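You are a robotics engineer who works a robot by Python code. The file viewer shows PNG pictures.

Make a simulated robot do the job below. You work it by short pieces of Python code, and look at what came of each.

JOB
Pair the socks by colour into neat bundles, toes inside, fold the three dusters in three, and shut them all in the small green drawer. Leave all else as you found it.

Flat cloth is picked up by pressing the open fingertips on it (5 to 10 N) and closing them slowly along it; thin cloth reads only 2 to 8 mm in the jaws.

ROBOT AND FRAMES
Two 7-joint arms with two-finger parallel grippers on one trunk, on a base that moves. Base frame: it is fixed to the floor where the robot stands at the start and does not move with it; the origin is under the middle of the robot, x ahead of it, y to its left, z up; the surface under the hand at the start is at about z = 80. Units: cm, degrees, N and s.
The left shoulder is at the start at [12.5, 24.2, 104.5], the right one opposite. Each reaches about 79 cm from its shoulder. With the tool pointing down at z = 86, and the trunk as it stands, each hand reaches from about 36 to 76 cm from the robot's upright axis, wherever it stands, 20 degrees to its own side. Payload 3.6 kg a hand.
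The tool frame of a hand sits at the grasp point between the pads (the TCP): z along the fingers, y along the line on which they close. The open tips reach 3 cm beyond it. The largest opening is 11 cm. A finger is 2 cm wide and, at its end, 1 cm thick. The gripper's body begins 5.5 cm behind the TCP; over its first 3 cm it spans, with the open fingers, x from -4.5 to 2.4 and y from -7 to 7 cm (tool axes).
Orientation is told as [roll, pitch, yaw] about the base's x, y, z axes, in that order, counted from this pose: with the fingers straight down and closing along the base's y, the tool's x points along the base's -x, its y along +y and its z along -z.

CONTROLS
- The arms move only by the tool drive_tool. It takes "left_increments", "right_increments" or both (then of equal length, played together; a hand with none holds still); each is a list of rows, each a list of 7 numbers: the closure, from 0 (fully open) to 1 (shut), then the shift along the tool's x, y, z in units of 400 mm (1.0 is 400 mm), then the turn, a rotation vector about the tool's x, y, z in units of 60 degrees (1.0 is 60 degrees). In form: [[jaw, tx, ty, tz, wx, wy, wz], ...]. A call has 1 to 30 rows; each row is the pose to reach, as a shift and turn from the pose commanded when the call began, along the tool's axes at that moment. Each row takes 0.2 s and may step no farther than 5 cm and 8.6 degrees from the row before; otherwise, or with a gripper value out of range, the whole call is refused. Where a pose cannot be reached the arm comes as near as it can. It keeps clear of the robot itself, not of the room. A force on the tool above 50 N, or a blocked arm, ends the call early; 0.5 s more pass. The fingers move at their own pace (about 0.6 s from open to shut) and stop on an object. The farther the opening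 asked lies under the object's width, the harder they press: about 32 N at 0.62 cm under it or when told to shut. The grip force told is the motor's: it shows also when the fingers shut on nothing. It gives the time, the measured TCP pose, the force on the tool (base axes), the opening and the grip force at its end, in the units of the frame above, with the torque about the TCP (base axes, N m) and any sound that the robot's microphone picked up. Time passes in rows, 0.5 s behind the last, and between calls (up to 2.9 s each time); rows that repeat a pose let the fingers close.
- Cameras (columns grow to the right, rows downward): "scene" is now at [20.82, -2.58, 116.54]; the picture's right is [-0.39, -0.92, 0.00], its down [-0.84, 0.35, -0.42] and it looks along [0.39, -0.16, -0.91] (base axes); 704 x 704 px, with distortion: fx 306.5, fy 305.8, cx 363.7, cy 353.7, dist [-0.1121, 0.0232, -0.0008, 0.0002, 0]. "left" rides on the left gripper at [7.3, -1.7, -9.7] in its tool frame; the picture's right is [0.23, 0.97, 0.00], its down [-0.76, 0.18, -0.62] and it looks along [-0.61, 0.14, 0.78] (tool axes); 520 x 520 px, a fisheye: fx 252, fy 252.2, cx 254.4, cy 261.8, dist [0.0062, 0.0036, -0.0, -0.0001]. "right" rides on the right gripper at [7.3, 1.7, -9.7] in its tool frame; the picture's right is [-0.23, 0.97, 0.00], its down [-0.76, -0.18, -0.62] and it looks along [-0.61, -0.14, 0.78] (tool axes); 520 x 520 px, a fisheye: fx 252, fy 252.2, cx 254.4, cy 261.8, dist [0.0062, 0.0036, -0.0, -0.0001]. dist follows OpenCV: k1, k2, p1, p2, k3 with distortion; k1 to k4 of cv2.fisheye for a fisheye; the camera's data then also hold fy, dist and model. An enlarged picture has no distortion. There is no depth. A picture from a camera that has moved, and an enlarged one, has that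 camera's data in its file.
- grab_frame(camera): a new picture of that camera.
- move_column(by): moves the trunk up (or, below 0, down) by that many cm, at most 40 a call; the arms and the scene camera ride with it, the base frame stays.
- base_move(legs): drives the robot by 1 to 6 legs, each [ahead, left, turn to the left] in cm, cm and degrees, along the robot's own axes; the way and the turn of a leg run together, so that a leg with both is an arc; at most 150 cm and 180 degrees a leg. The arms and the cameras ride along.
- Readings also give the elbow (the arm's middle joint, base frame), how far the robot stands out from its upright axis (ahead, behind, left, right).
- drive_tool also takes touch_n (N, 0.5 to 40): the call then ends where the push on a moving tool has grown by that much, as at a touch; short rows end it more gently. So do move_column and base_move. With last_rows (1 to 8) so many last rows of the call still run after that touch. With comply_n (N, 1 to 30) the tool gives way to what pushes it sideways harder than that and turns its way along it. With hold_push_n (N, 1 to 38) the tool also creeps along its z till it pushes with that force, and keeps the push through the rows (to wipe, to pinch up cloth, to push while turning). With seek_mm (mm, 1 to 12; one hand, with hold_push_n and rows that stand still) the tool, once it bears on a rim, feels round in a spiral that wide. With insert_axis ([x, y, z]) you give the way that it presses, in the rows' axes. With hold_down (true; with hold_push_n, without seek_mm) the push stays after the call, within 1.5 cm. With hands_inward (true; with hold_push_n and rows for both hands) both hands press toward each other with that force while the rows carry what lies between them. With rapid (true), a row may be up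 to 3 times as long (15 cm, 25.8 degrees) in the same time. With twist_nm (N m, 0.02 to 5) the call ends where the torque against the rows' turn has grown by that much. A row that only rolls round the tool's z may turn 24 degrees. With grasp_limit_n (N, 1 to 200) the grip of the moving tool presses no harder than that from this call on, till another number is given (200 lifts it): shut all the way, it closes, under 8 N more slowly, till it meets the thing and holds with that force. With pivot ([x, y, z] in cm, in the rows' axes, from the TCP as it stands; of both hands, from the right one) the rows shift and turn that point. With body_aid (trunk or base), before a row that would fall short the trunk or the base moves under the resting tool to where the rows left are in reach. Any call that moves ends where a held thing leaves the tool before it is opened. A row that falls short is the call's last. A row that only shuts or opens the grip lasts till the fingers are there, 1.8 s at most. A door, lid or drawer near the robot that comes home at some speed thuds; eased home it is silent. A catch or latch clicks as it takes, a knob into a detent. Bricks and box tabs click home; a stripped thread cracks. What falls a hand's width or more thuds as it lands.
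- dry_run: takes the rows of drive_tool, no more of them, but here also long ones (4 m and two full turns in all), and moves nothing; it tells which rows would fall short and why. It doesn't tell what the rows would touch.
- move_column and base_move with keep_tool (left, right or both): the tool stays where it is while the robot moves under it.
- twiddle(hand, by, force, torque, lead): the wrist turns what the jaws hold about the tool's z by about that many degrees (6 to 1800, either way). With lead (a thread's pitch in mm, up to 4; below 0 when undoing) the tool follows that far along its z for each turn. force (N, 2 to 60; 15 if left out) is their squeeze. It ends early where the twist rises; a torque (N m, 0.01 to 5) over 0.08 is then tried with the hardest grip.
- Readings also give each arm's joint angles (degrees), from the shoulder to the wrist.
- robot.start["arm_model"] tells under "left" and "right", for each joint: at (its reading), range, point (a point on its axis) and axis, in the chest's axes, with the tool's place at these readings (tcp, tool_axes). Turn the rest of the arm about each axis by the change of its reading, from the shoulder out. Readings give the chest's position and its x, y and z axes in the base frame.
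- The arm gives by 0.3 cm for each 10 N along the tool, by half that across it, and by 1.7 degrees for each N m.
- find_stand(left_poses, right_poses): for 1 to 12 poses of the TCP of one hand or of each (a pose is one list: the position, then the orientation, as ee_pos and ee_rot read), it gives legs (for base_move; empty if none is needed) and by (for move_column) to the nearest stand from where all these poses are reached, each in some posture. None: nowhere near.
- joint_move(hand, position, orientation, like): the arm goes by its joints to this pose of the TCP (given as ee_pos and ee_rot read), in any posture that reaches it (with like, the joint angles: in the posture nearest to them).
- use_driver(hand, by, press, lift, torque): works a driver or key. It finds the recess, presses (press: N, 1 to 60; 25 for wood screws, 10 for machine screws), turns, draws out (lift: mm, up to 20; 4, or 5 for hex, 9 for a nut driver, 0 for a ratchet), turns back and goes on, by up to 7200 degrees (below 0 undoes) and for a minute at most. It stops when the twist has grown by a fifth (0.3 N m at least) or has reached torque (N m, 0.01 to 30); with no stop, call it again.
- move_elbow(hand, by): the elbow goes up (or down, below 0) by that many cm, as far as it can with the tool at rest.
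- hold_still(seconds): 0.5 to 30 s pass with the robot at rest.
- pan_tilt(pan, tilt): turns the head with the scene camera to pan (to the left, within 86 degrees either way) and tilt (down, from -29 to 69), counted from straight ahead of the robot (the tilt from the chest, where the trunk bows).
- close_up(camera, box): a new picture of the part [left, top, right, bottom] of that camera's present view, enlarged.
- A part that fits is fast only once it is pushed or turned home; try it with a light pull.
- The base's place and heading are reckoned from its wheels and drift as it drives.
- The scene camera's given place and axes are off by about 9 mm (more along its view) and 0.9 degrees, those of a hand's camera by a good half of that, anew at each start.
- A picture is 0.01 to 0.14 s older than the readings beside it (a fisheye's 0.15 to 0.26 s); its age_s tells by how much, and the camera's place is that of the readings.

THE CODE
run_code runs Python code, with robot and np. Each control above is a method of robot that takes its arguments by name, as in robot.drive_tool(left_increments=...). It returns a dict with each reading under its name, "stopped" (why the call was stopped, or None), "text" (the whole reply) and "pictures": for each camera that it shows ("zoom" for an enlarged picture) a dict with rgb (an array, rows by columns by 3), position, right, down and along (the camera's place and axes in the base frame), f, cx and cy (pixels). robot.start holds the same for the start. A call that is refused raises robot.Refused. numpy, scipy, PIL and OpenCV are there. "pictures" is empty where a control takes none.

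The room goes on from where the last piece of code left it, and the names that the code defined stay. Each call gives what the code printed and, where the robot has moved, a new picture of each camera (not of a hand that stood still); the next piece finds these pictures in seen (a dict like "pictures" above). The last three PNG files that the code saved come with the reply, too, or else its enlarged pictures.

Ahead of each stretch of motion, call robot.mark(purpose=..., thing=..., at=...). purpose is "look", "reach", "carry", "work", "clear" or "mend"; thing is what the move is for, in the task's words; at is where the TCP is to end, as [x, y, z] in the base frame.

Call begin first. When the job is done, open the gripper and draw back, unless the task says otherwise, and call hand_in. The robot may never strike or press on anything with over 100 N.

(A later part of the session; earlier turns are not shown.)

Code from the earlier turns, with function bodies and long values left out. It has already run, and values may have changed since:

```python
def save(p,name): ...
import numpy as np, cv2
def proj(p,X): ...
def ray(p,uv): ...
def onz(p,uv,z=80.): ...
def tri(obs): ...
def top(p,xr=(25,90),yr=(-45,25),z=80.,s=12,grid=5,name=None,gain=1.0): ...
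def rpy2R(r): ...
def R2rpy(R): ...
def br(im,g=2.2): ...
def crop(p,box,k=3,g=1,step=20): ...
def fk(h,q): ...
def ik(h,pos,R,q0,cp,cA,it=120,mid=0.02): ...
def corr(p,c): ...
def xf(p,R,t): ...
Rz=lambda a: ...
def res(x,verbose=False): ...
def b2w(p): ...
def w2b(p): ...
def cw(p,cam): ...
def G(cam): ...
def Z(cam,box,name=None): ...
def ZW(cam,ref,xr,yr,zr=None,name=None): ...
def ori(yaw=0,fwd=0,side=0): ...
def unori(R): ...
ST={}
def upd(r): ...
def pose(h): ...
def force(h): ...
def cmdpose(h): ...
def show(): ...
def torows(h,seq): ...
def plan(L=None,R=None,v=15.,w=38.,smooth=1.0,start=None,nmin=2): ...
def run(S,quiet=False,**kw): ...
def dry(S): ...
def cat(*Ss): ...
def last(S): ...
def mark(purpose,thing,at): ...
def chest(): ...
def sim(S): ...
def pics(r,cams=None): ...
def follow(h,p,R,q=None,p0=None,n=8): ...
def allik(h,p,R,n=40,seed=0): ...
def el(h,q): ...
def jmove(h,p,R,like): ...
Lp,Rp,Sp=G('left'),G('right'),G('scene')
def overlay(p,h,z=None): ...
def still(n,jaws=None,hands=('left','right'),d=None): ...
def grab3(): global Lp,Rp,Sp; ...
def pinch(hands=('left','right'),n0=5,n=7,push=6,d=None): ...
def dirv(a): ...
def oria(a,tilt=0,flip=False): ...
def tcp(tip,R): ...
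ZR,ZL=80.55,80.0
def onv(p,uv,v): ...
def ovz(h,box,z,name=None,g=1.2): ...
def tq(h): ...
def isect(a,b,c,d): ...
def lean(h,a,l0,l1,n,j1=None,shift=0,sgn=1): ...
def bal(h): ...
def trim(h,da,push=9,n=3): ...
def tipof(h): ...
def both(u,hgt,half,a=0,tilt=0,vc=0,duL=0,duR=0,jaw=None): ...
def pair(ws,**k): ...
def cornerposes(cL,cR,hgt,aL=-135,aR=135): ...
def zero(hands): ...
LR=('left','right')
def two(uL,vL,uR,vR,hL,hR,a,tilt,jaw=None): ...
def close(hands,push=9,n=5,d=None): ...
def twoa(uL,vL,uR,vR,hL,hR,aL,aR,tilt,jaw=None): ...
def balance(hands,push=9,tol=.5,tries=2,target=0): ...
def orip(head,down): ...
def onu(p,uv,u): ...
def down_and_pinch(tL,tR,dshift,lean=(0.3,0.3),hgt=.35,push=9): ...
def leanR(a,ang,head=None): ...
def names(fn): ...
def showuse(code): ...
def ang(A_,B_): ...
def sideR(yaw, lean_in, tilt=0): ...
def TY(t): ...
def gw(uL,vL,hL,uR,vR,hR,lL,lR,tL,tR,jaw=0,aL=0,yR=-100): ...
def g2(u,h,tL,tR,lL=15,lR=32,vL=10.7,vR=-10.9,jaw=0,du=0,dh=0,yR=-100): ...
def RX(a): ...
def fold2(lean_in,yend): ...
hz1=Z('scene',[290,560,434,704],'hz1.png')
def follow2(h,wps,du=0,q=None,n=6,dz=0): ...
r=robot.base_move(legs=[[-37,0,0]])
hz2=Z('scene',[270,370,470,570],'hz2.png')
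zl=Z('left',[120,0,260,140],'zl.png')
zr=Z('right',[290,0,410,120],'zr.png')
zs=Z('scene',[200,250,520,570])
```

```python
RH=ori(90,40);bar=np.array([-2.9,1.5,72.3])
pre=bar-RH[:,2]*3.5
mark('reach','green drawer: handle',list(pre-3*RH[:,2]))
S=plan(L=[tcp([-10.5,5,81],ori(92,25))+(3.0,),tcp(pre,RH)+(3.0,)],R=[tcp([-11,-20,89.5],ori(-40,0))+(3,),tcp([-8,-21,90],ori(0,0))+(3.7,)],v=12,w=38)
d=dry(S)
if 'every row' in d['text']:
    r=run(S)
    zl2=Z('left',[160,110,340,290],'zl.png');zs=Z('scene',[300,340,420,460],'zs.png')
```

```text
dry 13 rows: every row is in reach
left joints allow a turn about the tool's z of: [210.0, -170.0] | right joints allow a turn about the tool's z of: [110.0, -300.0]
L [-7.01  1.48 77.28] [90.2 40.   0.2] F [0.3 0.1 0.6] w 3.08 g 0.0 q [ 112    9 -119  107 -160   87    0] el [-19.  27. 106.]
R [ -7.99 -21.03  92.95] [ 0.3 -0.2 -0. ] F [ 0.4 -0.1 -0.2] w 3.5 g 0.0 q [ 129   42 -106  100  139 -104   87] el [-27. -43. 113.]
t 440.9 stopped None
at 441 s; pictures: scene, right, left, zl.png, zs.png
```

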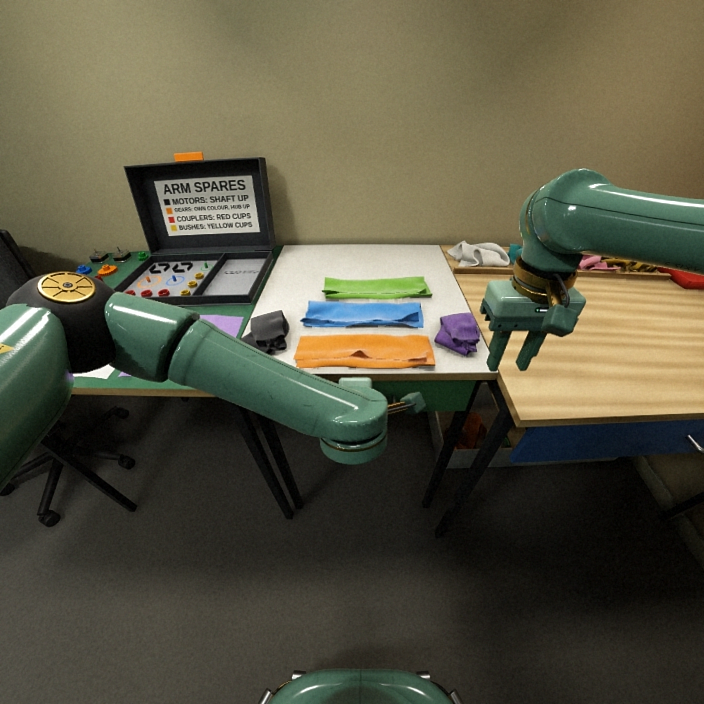

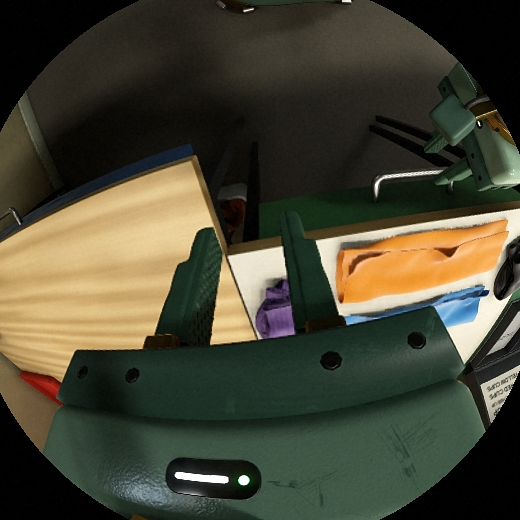

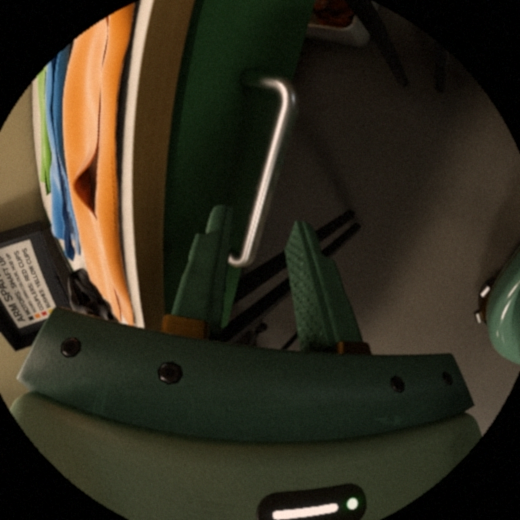

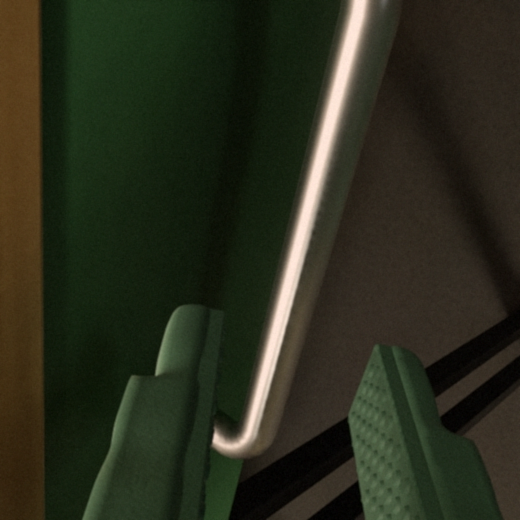

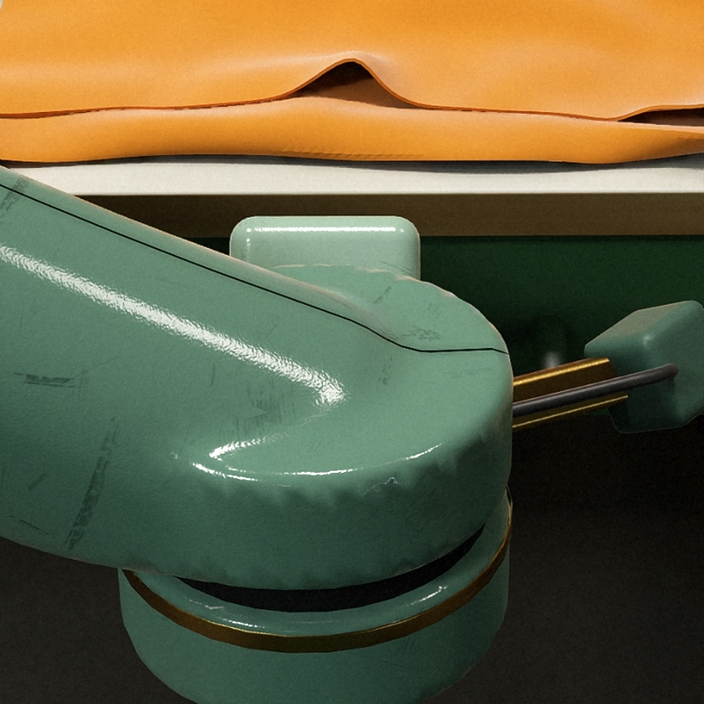

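```python
Lp=G('left')
print(tri([(zl,(431,322)),(zl2,(258,442))]))
print(tri([(zl,(447,48)),(Lp,(287,92))]))
p,R=pose('left');tp=tipof('left')
for uv in [(258,442),(300,250),(330,120),(368,10)]:
    for z_ in (71.8,72.5,73.2):
        q_=onz(zl2,uv,z_);print(uv,z_,np.round(q_,2),'tool rel tip',np.round(R.T@(q_-tp),2))
```

```text
(array([-2.85,  6.33, 72.77]), [0.4, 0.4])
(array([-2.37, -6.15, 72.58]), [0.31, 0.31])
(258, 442) 71.8 [-2.66  7.31 71.8 ] tool rel tip [-5.81  0.18  4.02]
(258, 442) 72.5 [-3.09  6.66 72.5 ] tool rel tip [-5.17  0.07  3.2 ]
(258, 442) 73.2 [-3.53  6.02 73.2 ] tool rel tip [-4.53 -0.05  2.38]
(300, 250) 71.8 [-2.34  0.52 71.8 ] tool rel tip [ 0.98 -0.05  4.2 ]
(300, 250) 72.5 [-2.8   0.21 72.5 ] tool rel tip [ 1.28 -0.15  3.37]
(300, 250) 73.2 [-3.25 -0.09 73.2 ] tool rel tip [ 1.58 -0.26  2.54]
(330, 120) 71.8 [-2.24 -2.79 71.8 ] tool rel tip [ 4.28 -0.13  4.25]
(330, 120) 72.5 [-2.7  -2.92 72.5 ] tool rel tip [ 4.42 -0.23  3.42]
(330, 120) 73.2 [-3.16 -3.06 73.2 ] tool rel tip [ 4.55 -0.33  2.59]
(368, 10) 71.8 [-2.49 -5.1  71.8 ] tool rel tip [6.6  0.06 4.09]
(368, 10) 72.5 [-2.94 -5.12 72.5 ] tool rel tip [ 6.62 -0.04  3.26]
(368, 10) 73.2 [-3.38 -5.15 73.2 ] tool rel tip [ 6.64 -0.15  2.44]
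at 441 s; pictures: none, as the robot has not moved
```

```python
p,R=cmdpose('left')
q_=p+R@np.array([0,0.15,4.45])
mark('reach','green drawer: grip the handle',list(q_))
S0=plan(L=[(q_,R,2.6)],v=5)
r=run(S0,touch_n=6,quiet=True);show()
if r['stopped'] is None:
    q2=q_+R@np.array([0,-0.25,0])
    r=run({'left':[(q2,R,1.6),(q2,R,0),(q2,R,0)]})
zl2=Z('left',[160,130,340,310],'zl.png')
```

```text
left joints allow a turn about the tool's z of: [200.0, -170.0]
L [-4.25  1.52 73.73] [90.1 39.9  0.1] F [ 0.3 -0.2  0.4] w 2.77 g 0.0 q [ 107    8 -120   98 -162   81   -2] el [-19.  26. 103.]
R [ -7.98 -21.03  92.95] [ 0.2 -0.2 -0. ] F [ 0.5 -0.1  0. ] w 3.5 g 0.0 q [ 129   42 -106  100  138 -104   87] el [-27. -43. 113.]
t 443.4 stopped None
left joints allow a turn about the tool's z of: [200.0, -170.0]
L [-4.25  1.5  73.78] [90.3 40.   0.2] F [-3.2 -0.2  0.7] w 1.18 g 32.1 q [ 107    8 -120   98 -162   81   -1] el [-19.  26. 103.]
R [ -7.99 -21.03  92.95] [ 0.2 -0.2 -0. ] F [ 0.5 -0.2 -0.2] w 3.5 g 0.0 q [ 129   42 -106  100  139 -104   87] el [-27. -43. 113.]
t 444.0 stopped None
at 444 s; pictures: scene, left, zl.png
```

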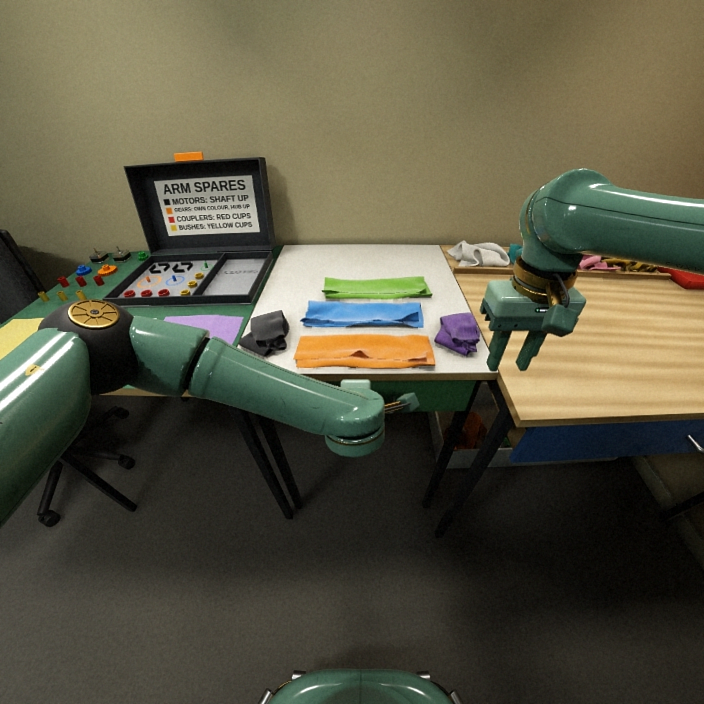

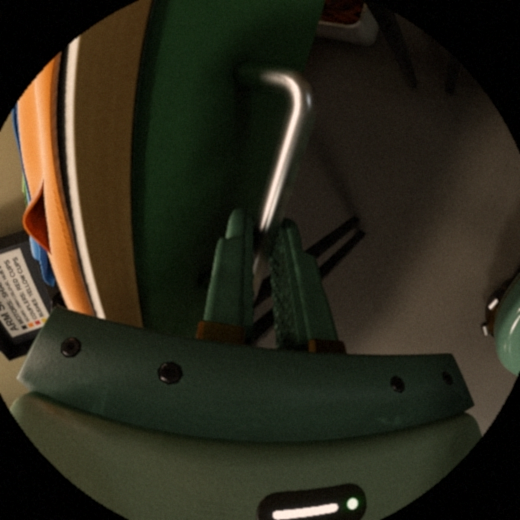

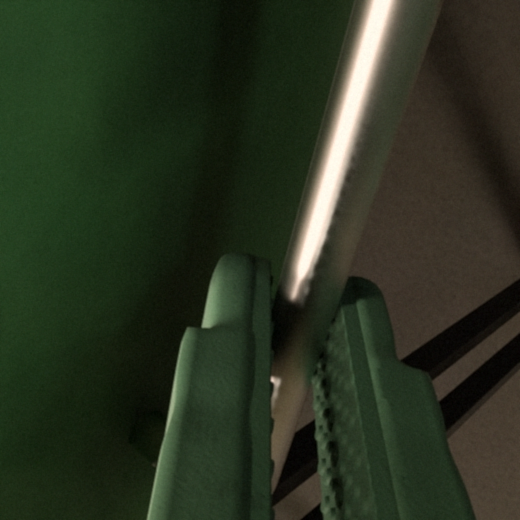

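```python
p,R=cmdpose('left');bar0=p+1.75*R[:,2];print(bar0)
def hp(D,t,j=0):
    R_=ori(90,t);return (bar0+np.array([-D,0,0])-1.75*R_[:,2],R_,j)
mark('work','green drawer: pull it open',list(hp(17,20)[0]))
S0=plan(L=[hp(1.5,40)],v=3)
S=cat(S0,plan(L=[hp(9,31),hp(17,20)],v=8,start=last(S0)));d=dry(S)
if 'every row' in d['text']:
    r=run(S);print([l for l in r['text'].split('\n') if 'sound' in l.lower() or 'heard' in l.lower()])
    grab3();zs=Z('scene',[220,340,520,640],'zs.png')
```

```text
[-3.06  1.51 72.4 ]
dry 17 rows: every row is in reach
left joints allow a turn about the tool's z of: [220.0, -180.0]
L [-19.89   1.48  74.35] [90.6 21.2 -0.2] F [16.8 -0.7  3.8] w 1.18 g 32.2 q [ 108    9 -116  120 -151   93    3] el [-19.  27. 104.]
R [ -7.88 -21.02  92.85] [ 0.2 -0.3 -0. ] F [ 0.6 -0.1 -0.1] w 3.5 g 0.0 q [ 129   42 -106  100  138 -104   87] el [-27. -43. 113.]
t 447.7 stopped None
[]
at 448 s; pictures: scene, left, zs.png
```

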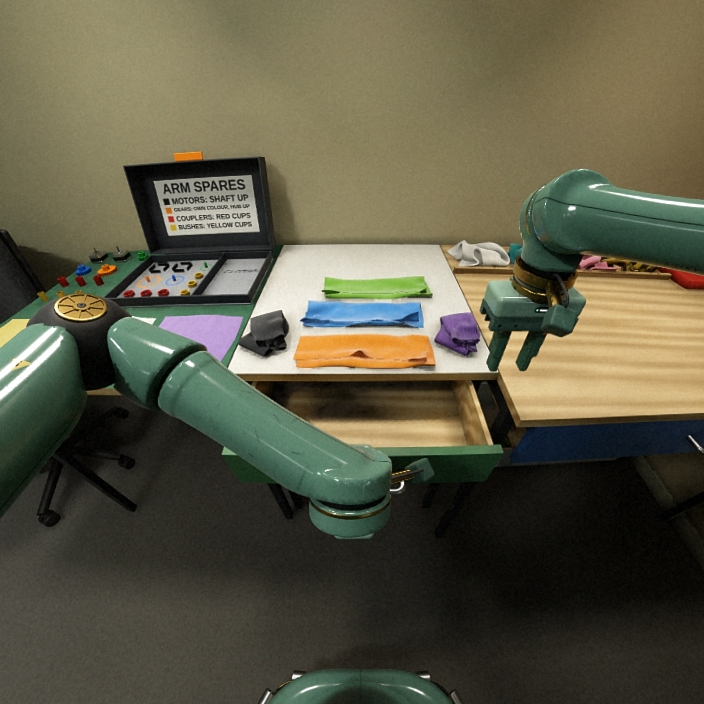

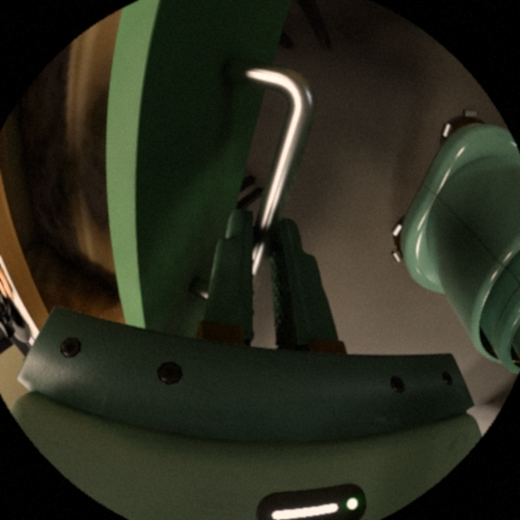

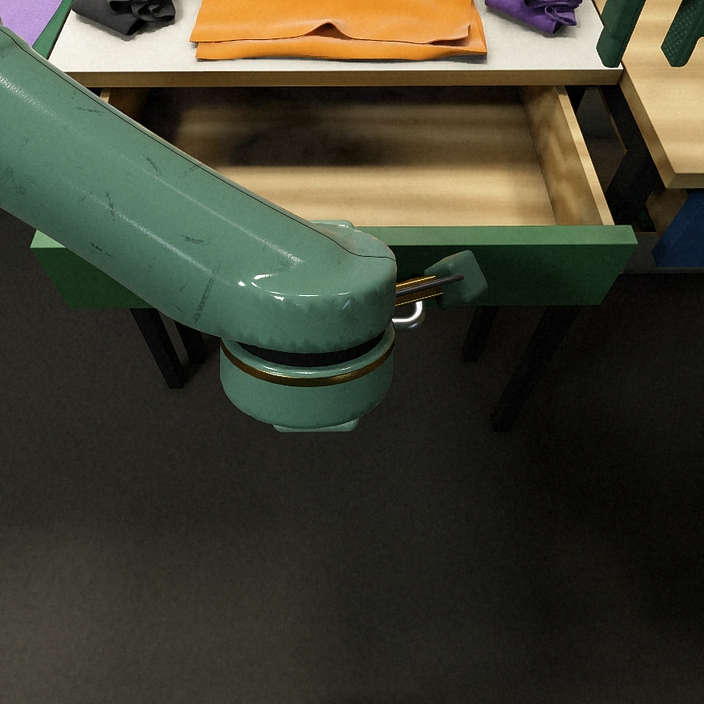

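```python
Rp=G('right');save(br(Rp['rgb'],1.5),'r.png')
zr=Z('right',[230,90,430,290]);save(br(zr['rgb'],1.5),'zr.png')
zs=Z('scene',[400,360,520,480]);save(br(zs['rgb'],1.4),'zs.png')
```

```text
at 448 s; pictures: r.png, zr.png, zs.png
```

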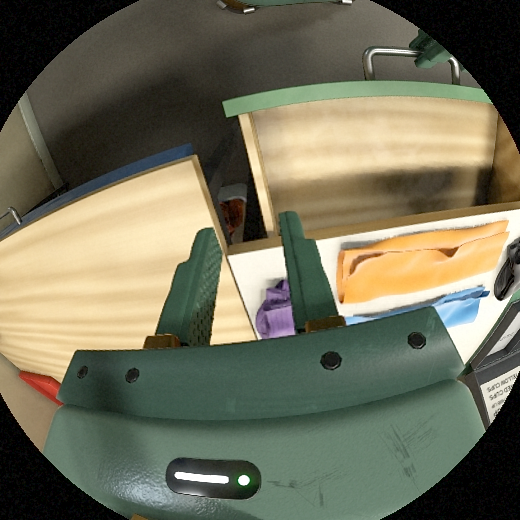

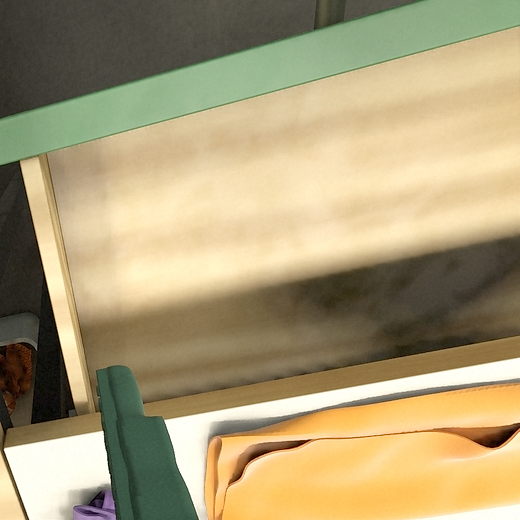

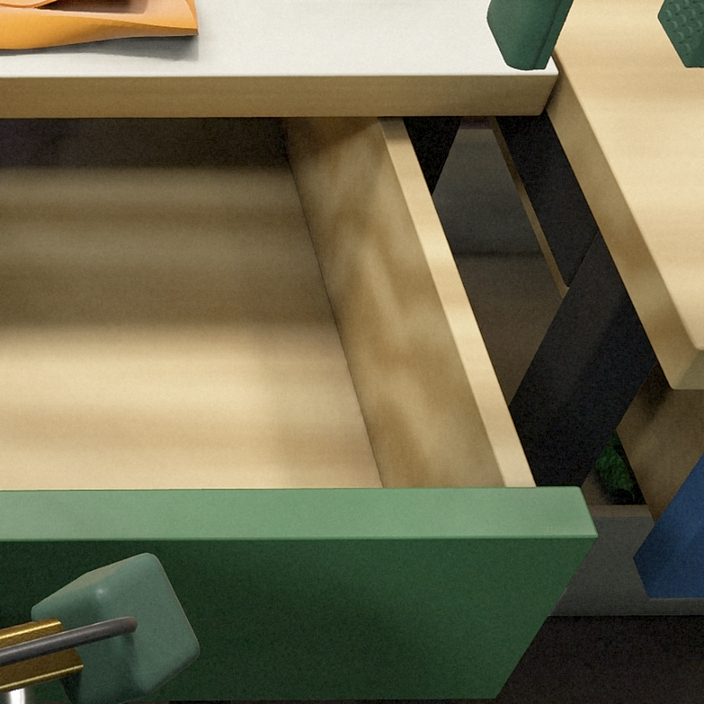

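```python
print('panel top corners',onz(zs,(597,536),77.7),onz(zs,(580,487),77.7),tri([(zs,(580,487)),(Rp,(226,117))]),tri([(zs,(597,536)),(Rp,(223,102))]))
print('wall top',tri([(zs,(503,487)),(zr,(39,156))]),tri([(zs,(535,487)),(zr,(20,161))]))
for vv in (-19,-19.5,-20):
    print(vv,'floor line',onv(zs,(383,487),vv),onv(zs,(330,305),vv),onv(zs,(287,155),vv),'walltop',onv(zs,(503,487),vv),onv(zs,(382,120),vv))
print('R floor line',[onz(zr,uv,68.8) for uv in [(47,154),(88,385)]])
zs2=Z('scene',[330,370,480,410]);save(br(zs2['rgb'],2.5),'zs.png')
print(zs['position'])
```

```text
panel top corners [-15.65 -22.42  77.7 ] [-14.14 -22.47  77.7 ] (array([-13.94, -22.26,  77.65]), [0.28, 0.28]) (array([-15.45, -22.19,  77.64]), [0.3, 0.3])
wall top (array([-13.83, -20.15,  77.5 ]), [0.28, 0.28]) (array([-13.83, -21.07,  77.49]), [0.28, 0.28])
-19 floor line [[-10.89 -19.    72.18]] [[ -3.76 -19.    72.15]] [[  3.18 -19.    72.19]] walltop [[-15.71 -19.    80.41]] [[ -2.9  -19.    80.85]]
-19.5 floor line [[-10.14 -19.5   70.9 ]] [[ -2.83 -19.5   70.87]] [[  4.3  -19.5   70.91]] walltop [[-15.08 -19.5   79.34]] [[ -1.94 -19.5   79.8 ]]
-20 floor line [[ -9.39 -20.    69.62]] [[ -1.9  -20.    69.59]] [[  5.42 -20.    69.63]] walltop [[-14.46 -20.    78.28]] [[ -0.98 -20.    78.75]]
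R floor line [array([-13.03, -19.8 ,  68.8 ]), array([  3.46, -20.  ,  68.8 ])]
[-39.41   0.08 121.05]
at 448 s; pictures: zs.png
```

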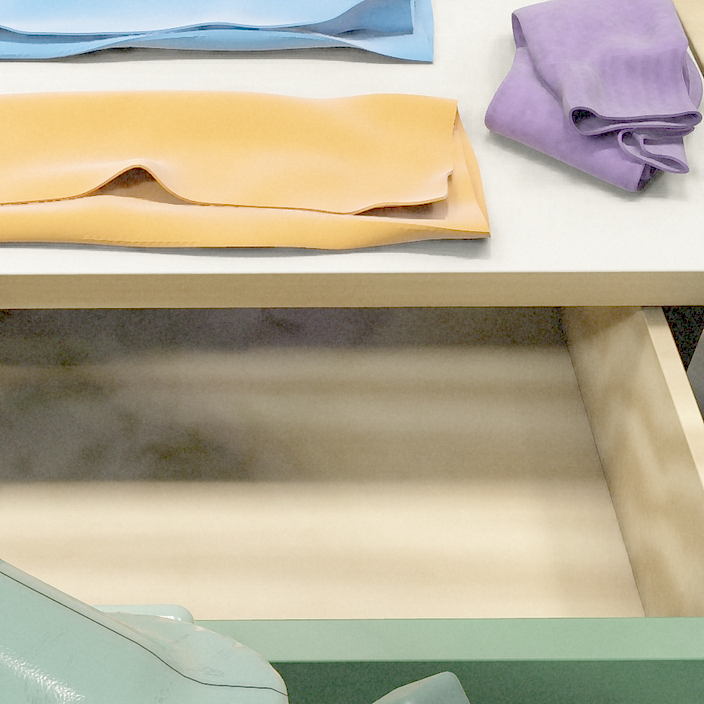

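```python
mark('work','green drawer: pull it further open',list(hp(25.2,11)[0]))
S=plan(L=[hp(25.2,11)],v=4);d=dry(S)
if 'every row' in d['text']:
    r=run(S,touch_n=14)
    grab3();zs=Z('scene',[220,340,540,660],'zs.png')
```

```text
dry 13 rows: every row is in reach
left joints allow a turn about the tool's z of: [220.0, -180.0]
L [-28.32   1.45  74.58] [90.4 11.5 -0.2] F [16.4 -0.8 12.5] w 1.18 g 32.2 q [ 104    7 -113  128 -146   97    8] el [-19.  26. 102.]
R [ -7.91 -21.01  92.88] [ 0.2 -0.3 -0. ] F [ 0.7 -0.2 -0.1] w 3.5 g 0.1 q [ 129   42 -106  100  138 -104   87] el [-27. -43. 113.]
t 451.7 stopped None
at 452 s; pictures: scene, left, zs.png
```

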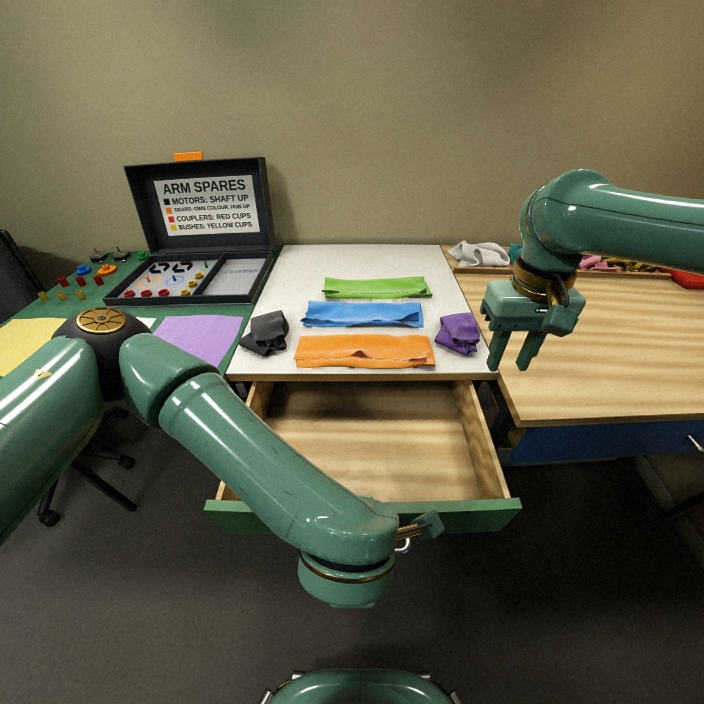

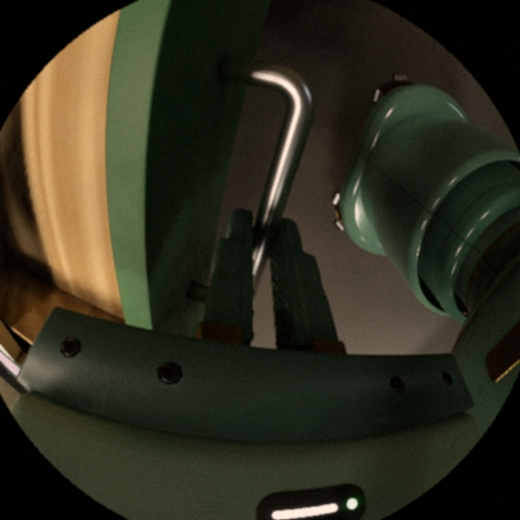

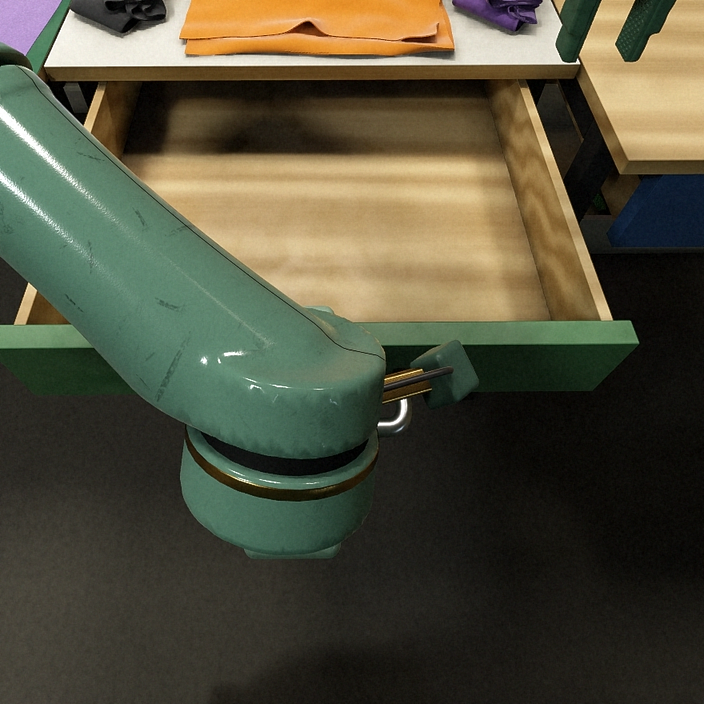

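```python
p,R=cmdpose('left');pR,RR=cmdpose('right')
mark('clear','green drawer: let go of the handle',[-28.6,1.5,79])
q1=p+np.array([.15,0,.15])
S0={'left':[(q1,R,1.8),(q1,R,2.5)],'right':[(pR,RR,3.7)]*2}
Lw=[(q1-R[:,2]*3.6,R,2.5),tcp([-25,5,82.5],ori(75,5))+(4,),tcp([-12,13,88],ori(45,0))+(8,),tcp([2,20,88],ori(12,0))+(10.8,)]
Rw=[(pR,RR,3.7),(pR+np.array([1,0,0]),RR,4),tcp([-3,-20.7,89.5],ori(-2,0))+(8,),tcp([2,-20.5,88.5],ori(-4,0))+(10.8,)]
S=cat(S0,plan(L=Lw,R=Rw,v=16,start=last(S0)));d=dry(S);print(len(S['left']))
if 'every row' in d['text']:
    r=run(S)
    grab3();zs=Z('scene',[190,300,550,660],'zs.png')
    print(onz(Sp,(520,510),77.7),onz(Sp,(520,498),77.7))
```

```text
dry 19 rows: every row is in reach
19
left joints allow a turn about the tool's z of: [10.0, -340.0] | right joints allow a turn about the tool's z of: [120.0, -280.0]
L [ 2.27 19.44 90.27] [11.2 -1.4  0.5] F [-0.1 -0.1  0.1] w 10.68 g 0.1 q [ 125   24 -114   68  -99  100 -161] el [-21.  35. 113.]
R [  1.93 -20.53  91.69] [-3.9  0.1 -0.1] F [ 0.4 -0.4  0. ] w 10.6 g 0.1 q [ 122   29 -104   70  138 -106   76] el [-22. -36. 111.]
t 456.4 stopped None
[-24.71 -22.02  77.7 ] [-23.01 -22.61  77.7 ]
at 456 s; pictures: scene, right, left, zs.png
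```

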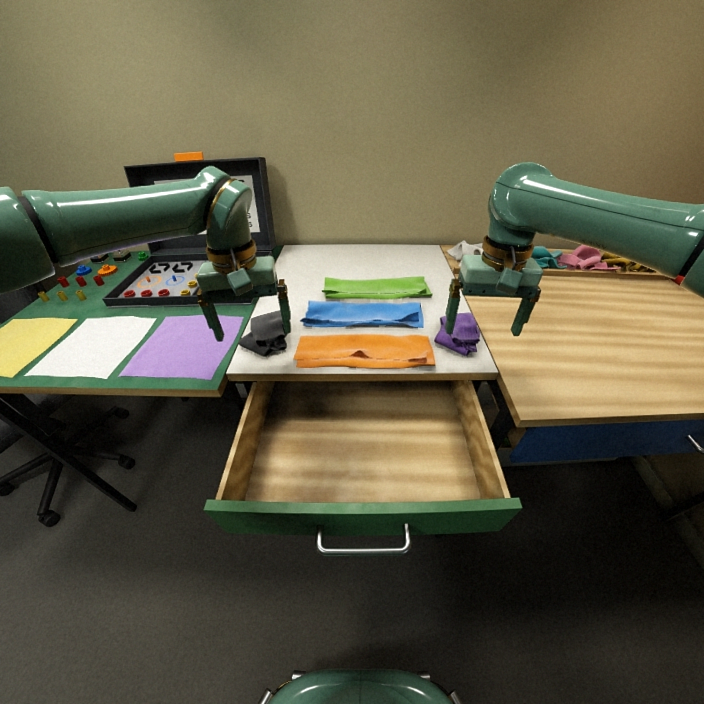

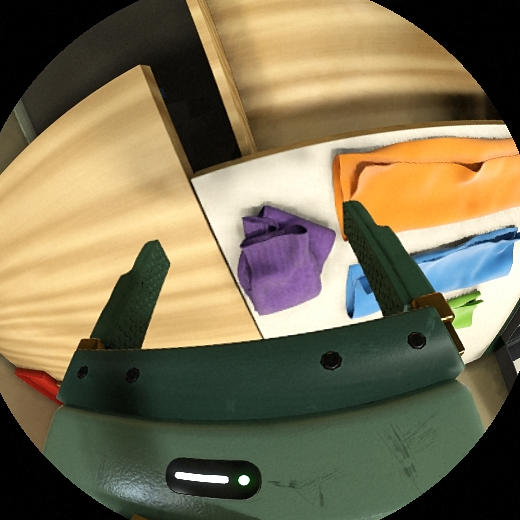

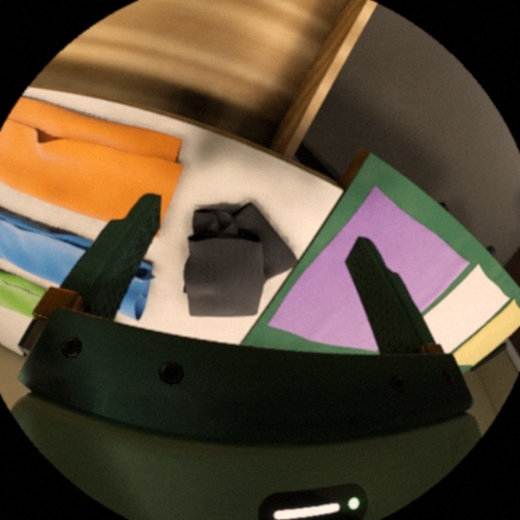

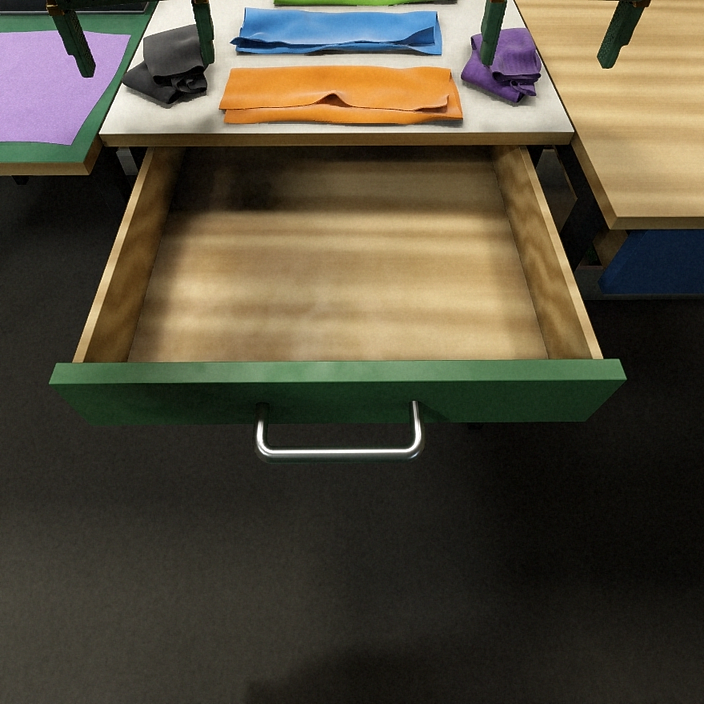

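```python
bl1=Z('left',[165,175,325,335]);br1=Z('right',[205,175,365,335])
mark('reach','sock bundles',[9,20,91])
r=robot.base_move(legs=[[7,0,0.4]]);upd(r);show();print(ST['robot x, y, heading'],chest()[0])
grab3()
bl2=Z('left',[165,125,325,285]);br2=Z('right',[205,125,365,285])
save(np.vstack([np.hstack([br(bl1['rgb'],1.8),br(br1['rgb'],1.2)]),np.hstack([br(bl2['rgb'],1.8),br(br2['rgb'],1.2)])]),'b.png')
a_=top(bl2,(0,22),(11,31),81.0,s=26,grid=2,gain=1.9);b_=top(br2,(0,22),(-30,-10),81.5,s=26,grid=2,gain=1.2)
save(np.hstack([a_,b_]),'top.png')
```

```text
L [ 9.3  19.9  90.23] [11.7 -1.4  0.5] F [0.2 0.2 0.8] w 10.68 g 0.1 q [ 125   24 -114   68  -99  100 -161] el [-15.  35. 113.]
R [  9.27 -20.07  91.65] [-3.4 -0.  -0.1] F [ 0.8 -0.3 -0.2] w 10.6 g 0.1 q [ 122   29 -104   70  138 -106   76] el [-15. -36. 111.]
t 458.3 stopped None
[-18.27, -27.39, 10.3] [-44.76   0.73 105.1 ]
at 458 s; pictures: scene, right, left, b.png, top.png
```

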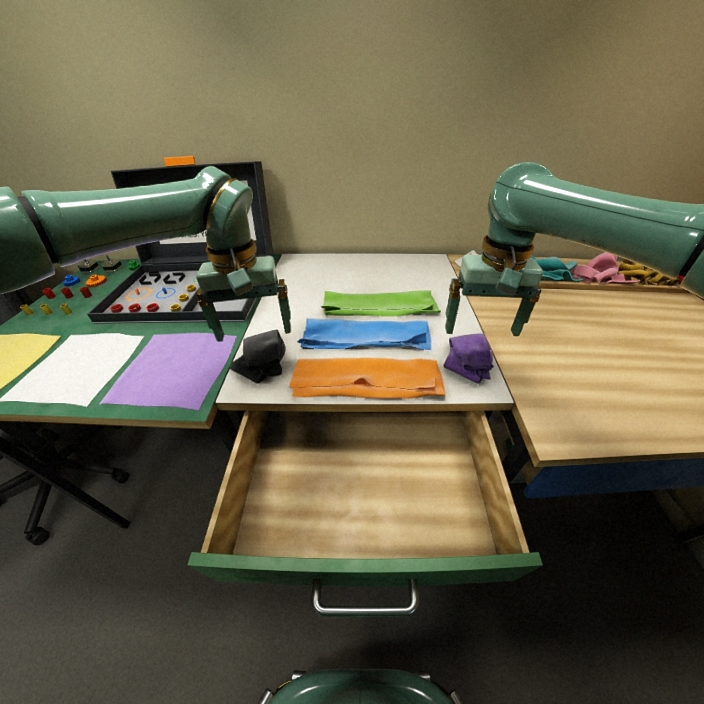

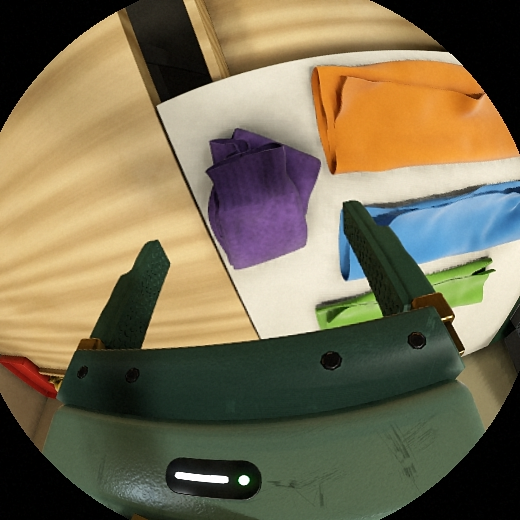

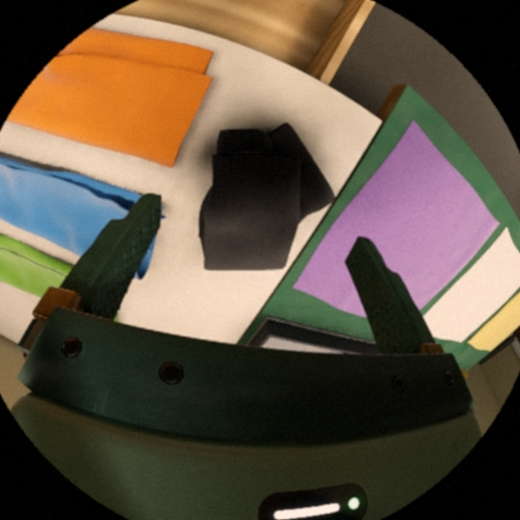

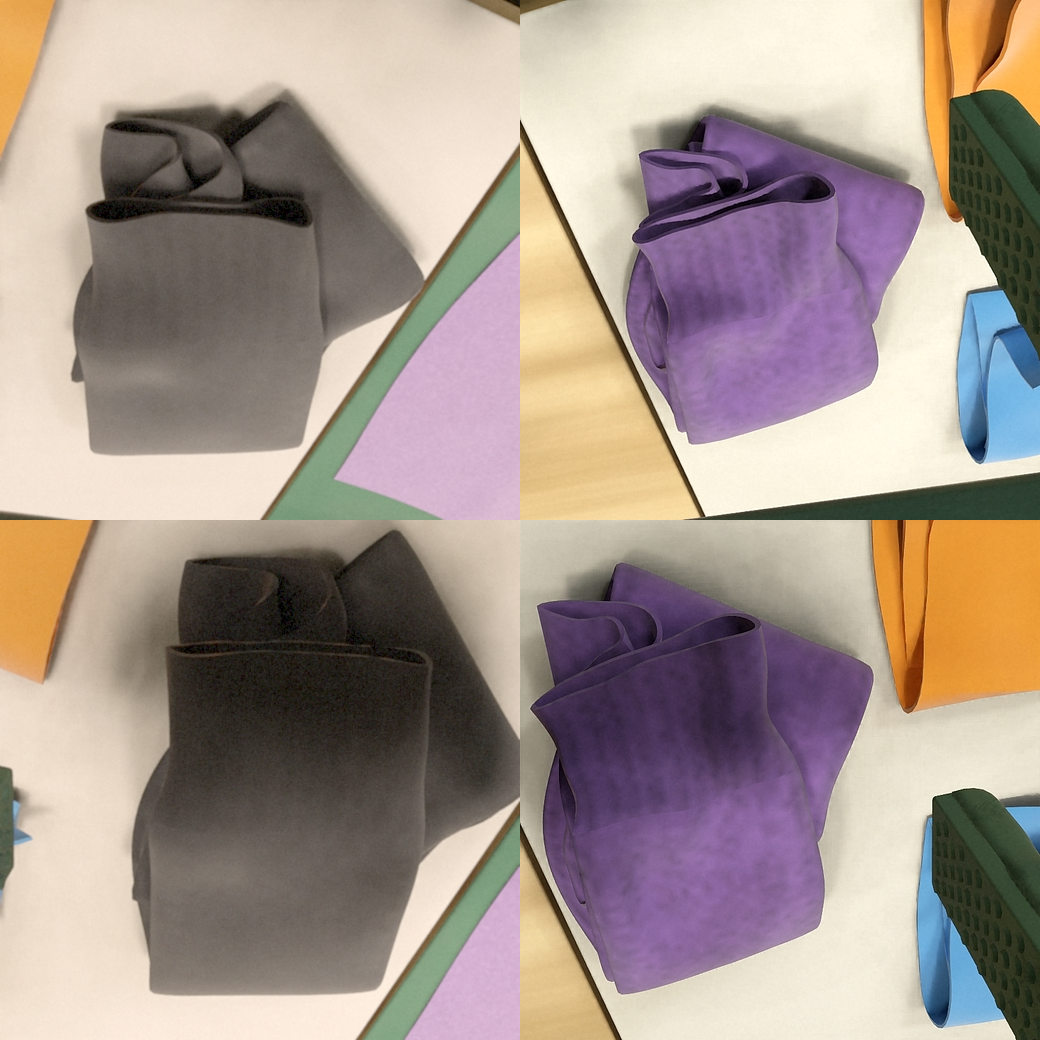

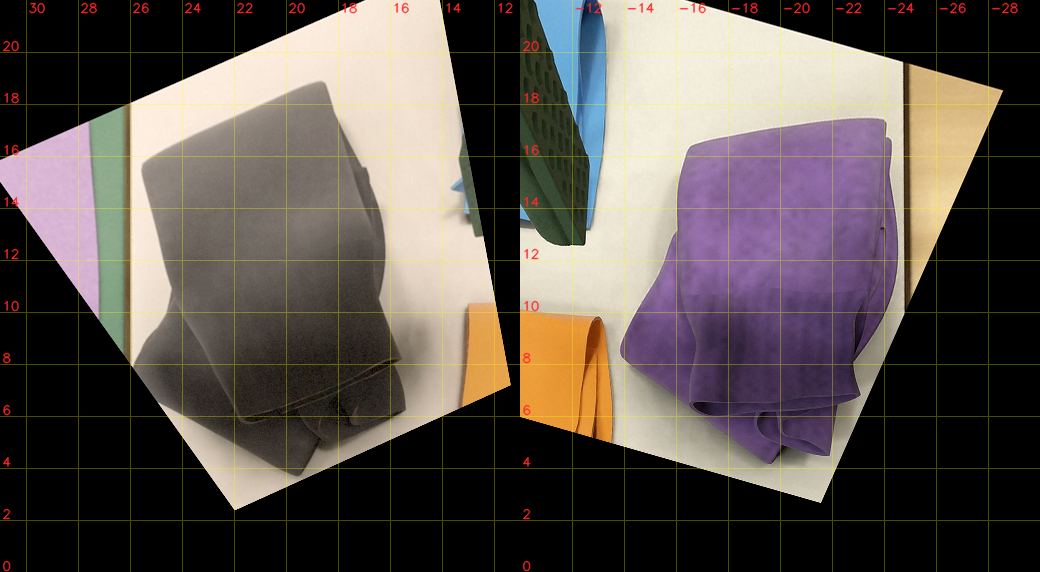

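```python
RBl,RBr=ori(13,0),ori(-3,0)
mark('reach','sock bundles',[11.8,20.5,83.3])
S=plan(L=[tcp([11.8,20.5,ZL+5],RBl)+(10.1,),tcp([11.8,20.5,ZL+.35],RBl)+(10.1,)],R=[tcp([11.9,-19.9,ZR+5],RBr)+(10.4,),tcp([11.9,-19.9,ZR+.35],RBr)+(10.4,)],v=7)
d=dry(S)
if 'every row' in d['text']:
    r=run(S)
    if abs(force('left')[2])<4 and abs(force('right')[2])<4:
        r=run(still(5,4.8,LR))
    bl3=Z('left',[150,110,370,330]);br3=Z('right',[150,110,370,330])
    save(np.hstack([br(bl3['rgb'],1.8),br(br3['rgb'],1.2)]),'b.png')
```

```text
dry 9 rows: every row is in reach
left joints allow a turn about the tool's z of: [10.0, -340.0] | right joints allow a turn about the tool's z of: [120.0, -250.0]
L [11.73 20.45 83.42] [12.8 -0.1  0.2] F [0.1 0.3 0.5] w 10.07 g 0.1 q [ 116   22 -114   60 -100   92 -160] el [-13.  34. 108.]
R [ 11.85 -19.92  83.95] [-3.1 -0.1  0. ] F [ 1.  -0.5 -0.1] w 10.3 g 0.1 q [ 112   24 -103   60  130  -99   68] el [-13. -34. 106.]
t 460.4 stopped None
left joints allow a turn about the tool's z of: [10.0, -340.0] | right joints allow a turn about the tool's z of: [120.0, -250.0]
L [11.76 20.46 83.44] [12.8 -0.1  0.2] F [0.2 0.3 0.9] w 4.7 g 0.6 q [ 116   22 -114   60 -100   92 -160] el [-13.  34. 108.]
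R [ 11.85 -19.9   83.96] [-2.9 -0.  -0.1] F [ 0.7 -0.4  0.2] w 4.72 g 0.8 q [ 112   24 -103   60  130  -99   68] el [-13. -34. 106.]
t 462.6 stopped None
at 463 s; pictures: scene, right, left, b.png
```

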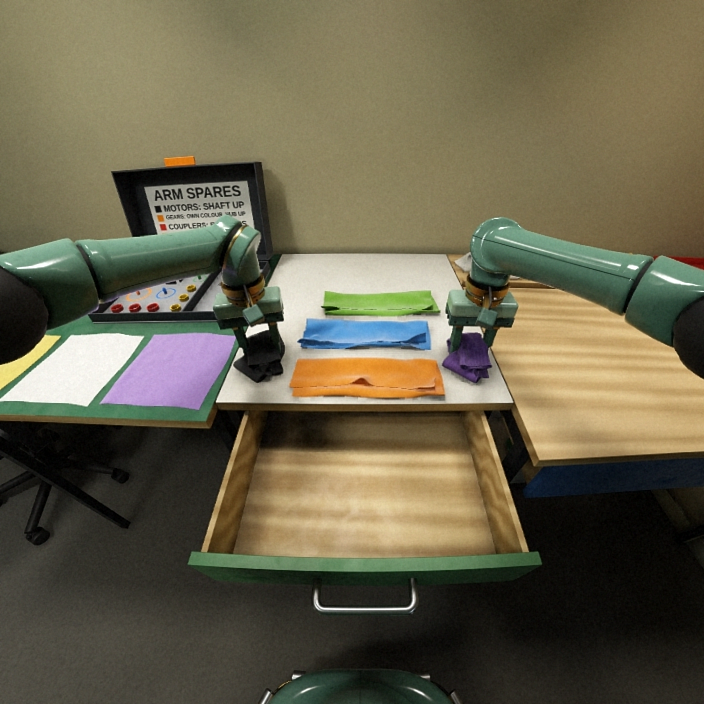

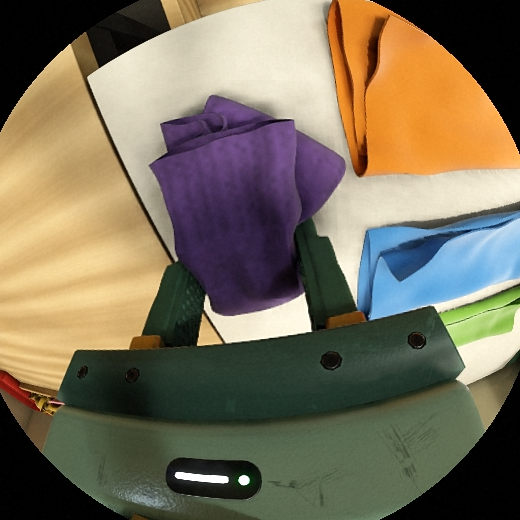

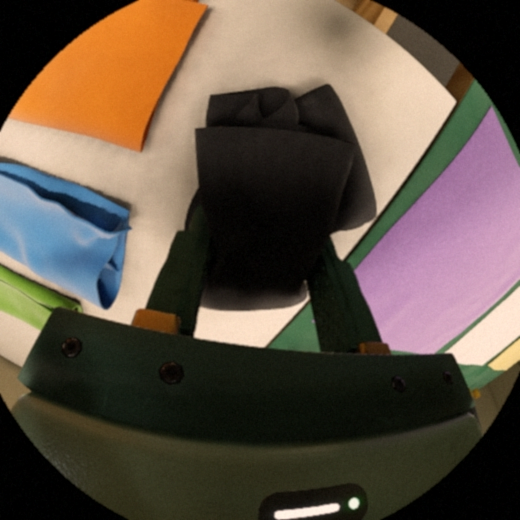

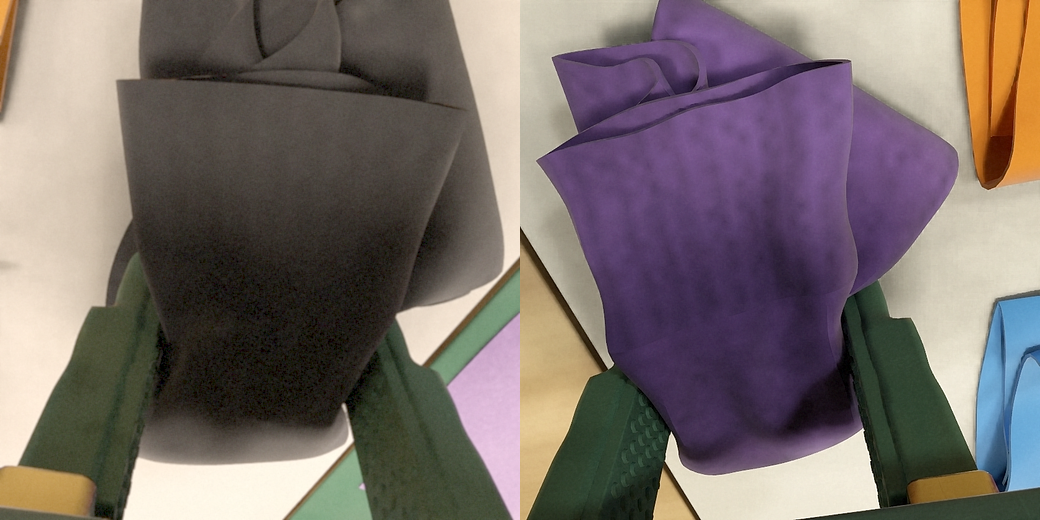

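```python
mark('carry','sock bundles',[11,20,87.5])
S0=still(2,3.8,LR)
S1=plan(L=[tcp([11.5,20.3,ZL+4.3],RBl)+(3.8,)],R=[tcp([11.6,-19.7,ZR+4.3],RBr)+(3.8,)],v=5,start=last(S0))
r=run(cat(S0,S1))
zs=Z('scene',[200,290,520,450],'zs.png')
bl3=Z('left',[130,70,410,350]);br3=Z('right',[110,70,390,350])
save(np.hstack([br(bl3['rgb'],1.8),br(br3['rgb'],1.2)]),'b.png')
```

```text
left joints allow a turn about the tool's z of: [10.0, -340.0] | right joints allow a turn about the tool's z of: [120.0, -270.0]
L [11.48 20.28 87.24] [13.1  0.1 -0.2] F [0.1 0.2 0.1] w 3.62 g 0.3 q [ 120   23 -114   62  -99   96 -161] el [-14.  34. 110.]
R [ 11.57 -19.72  87.79] [-2.9 -0.1 -0.1] F [ 0.6 -0.5 -0.5] w 3.67 g 0.7 q [ 116   24 -102   61  134 -104   71] el [-14. -34. 108.]
t 465.1 stopped None
at 468 s; pictures: scene, right, left, zs.png, b.png
```

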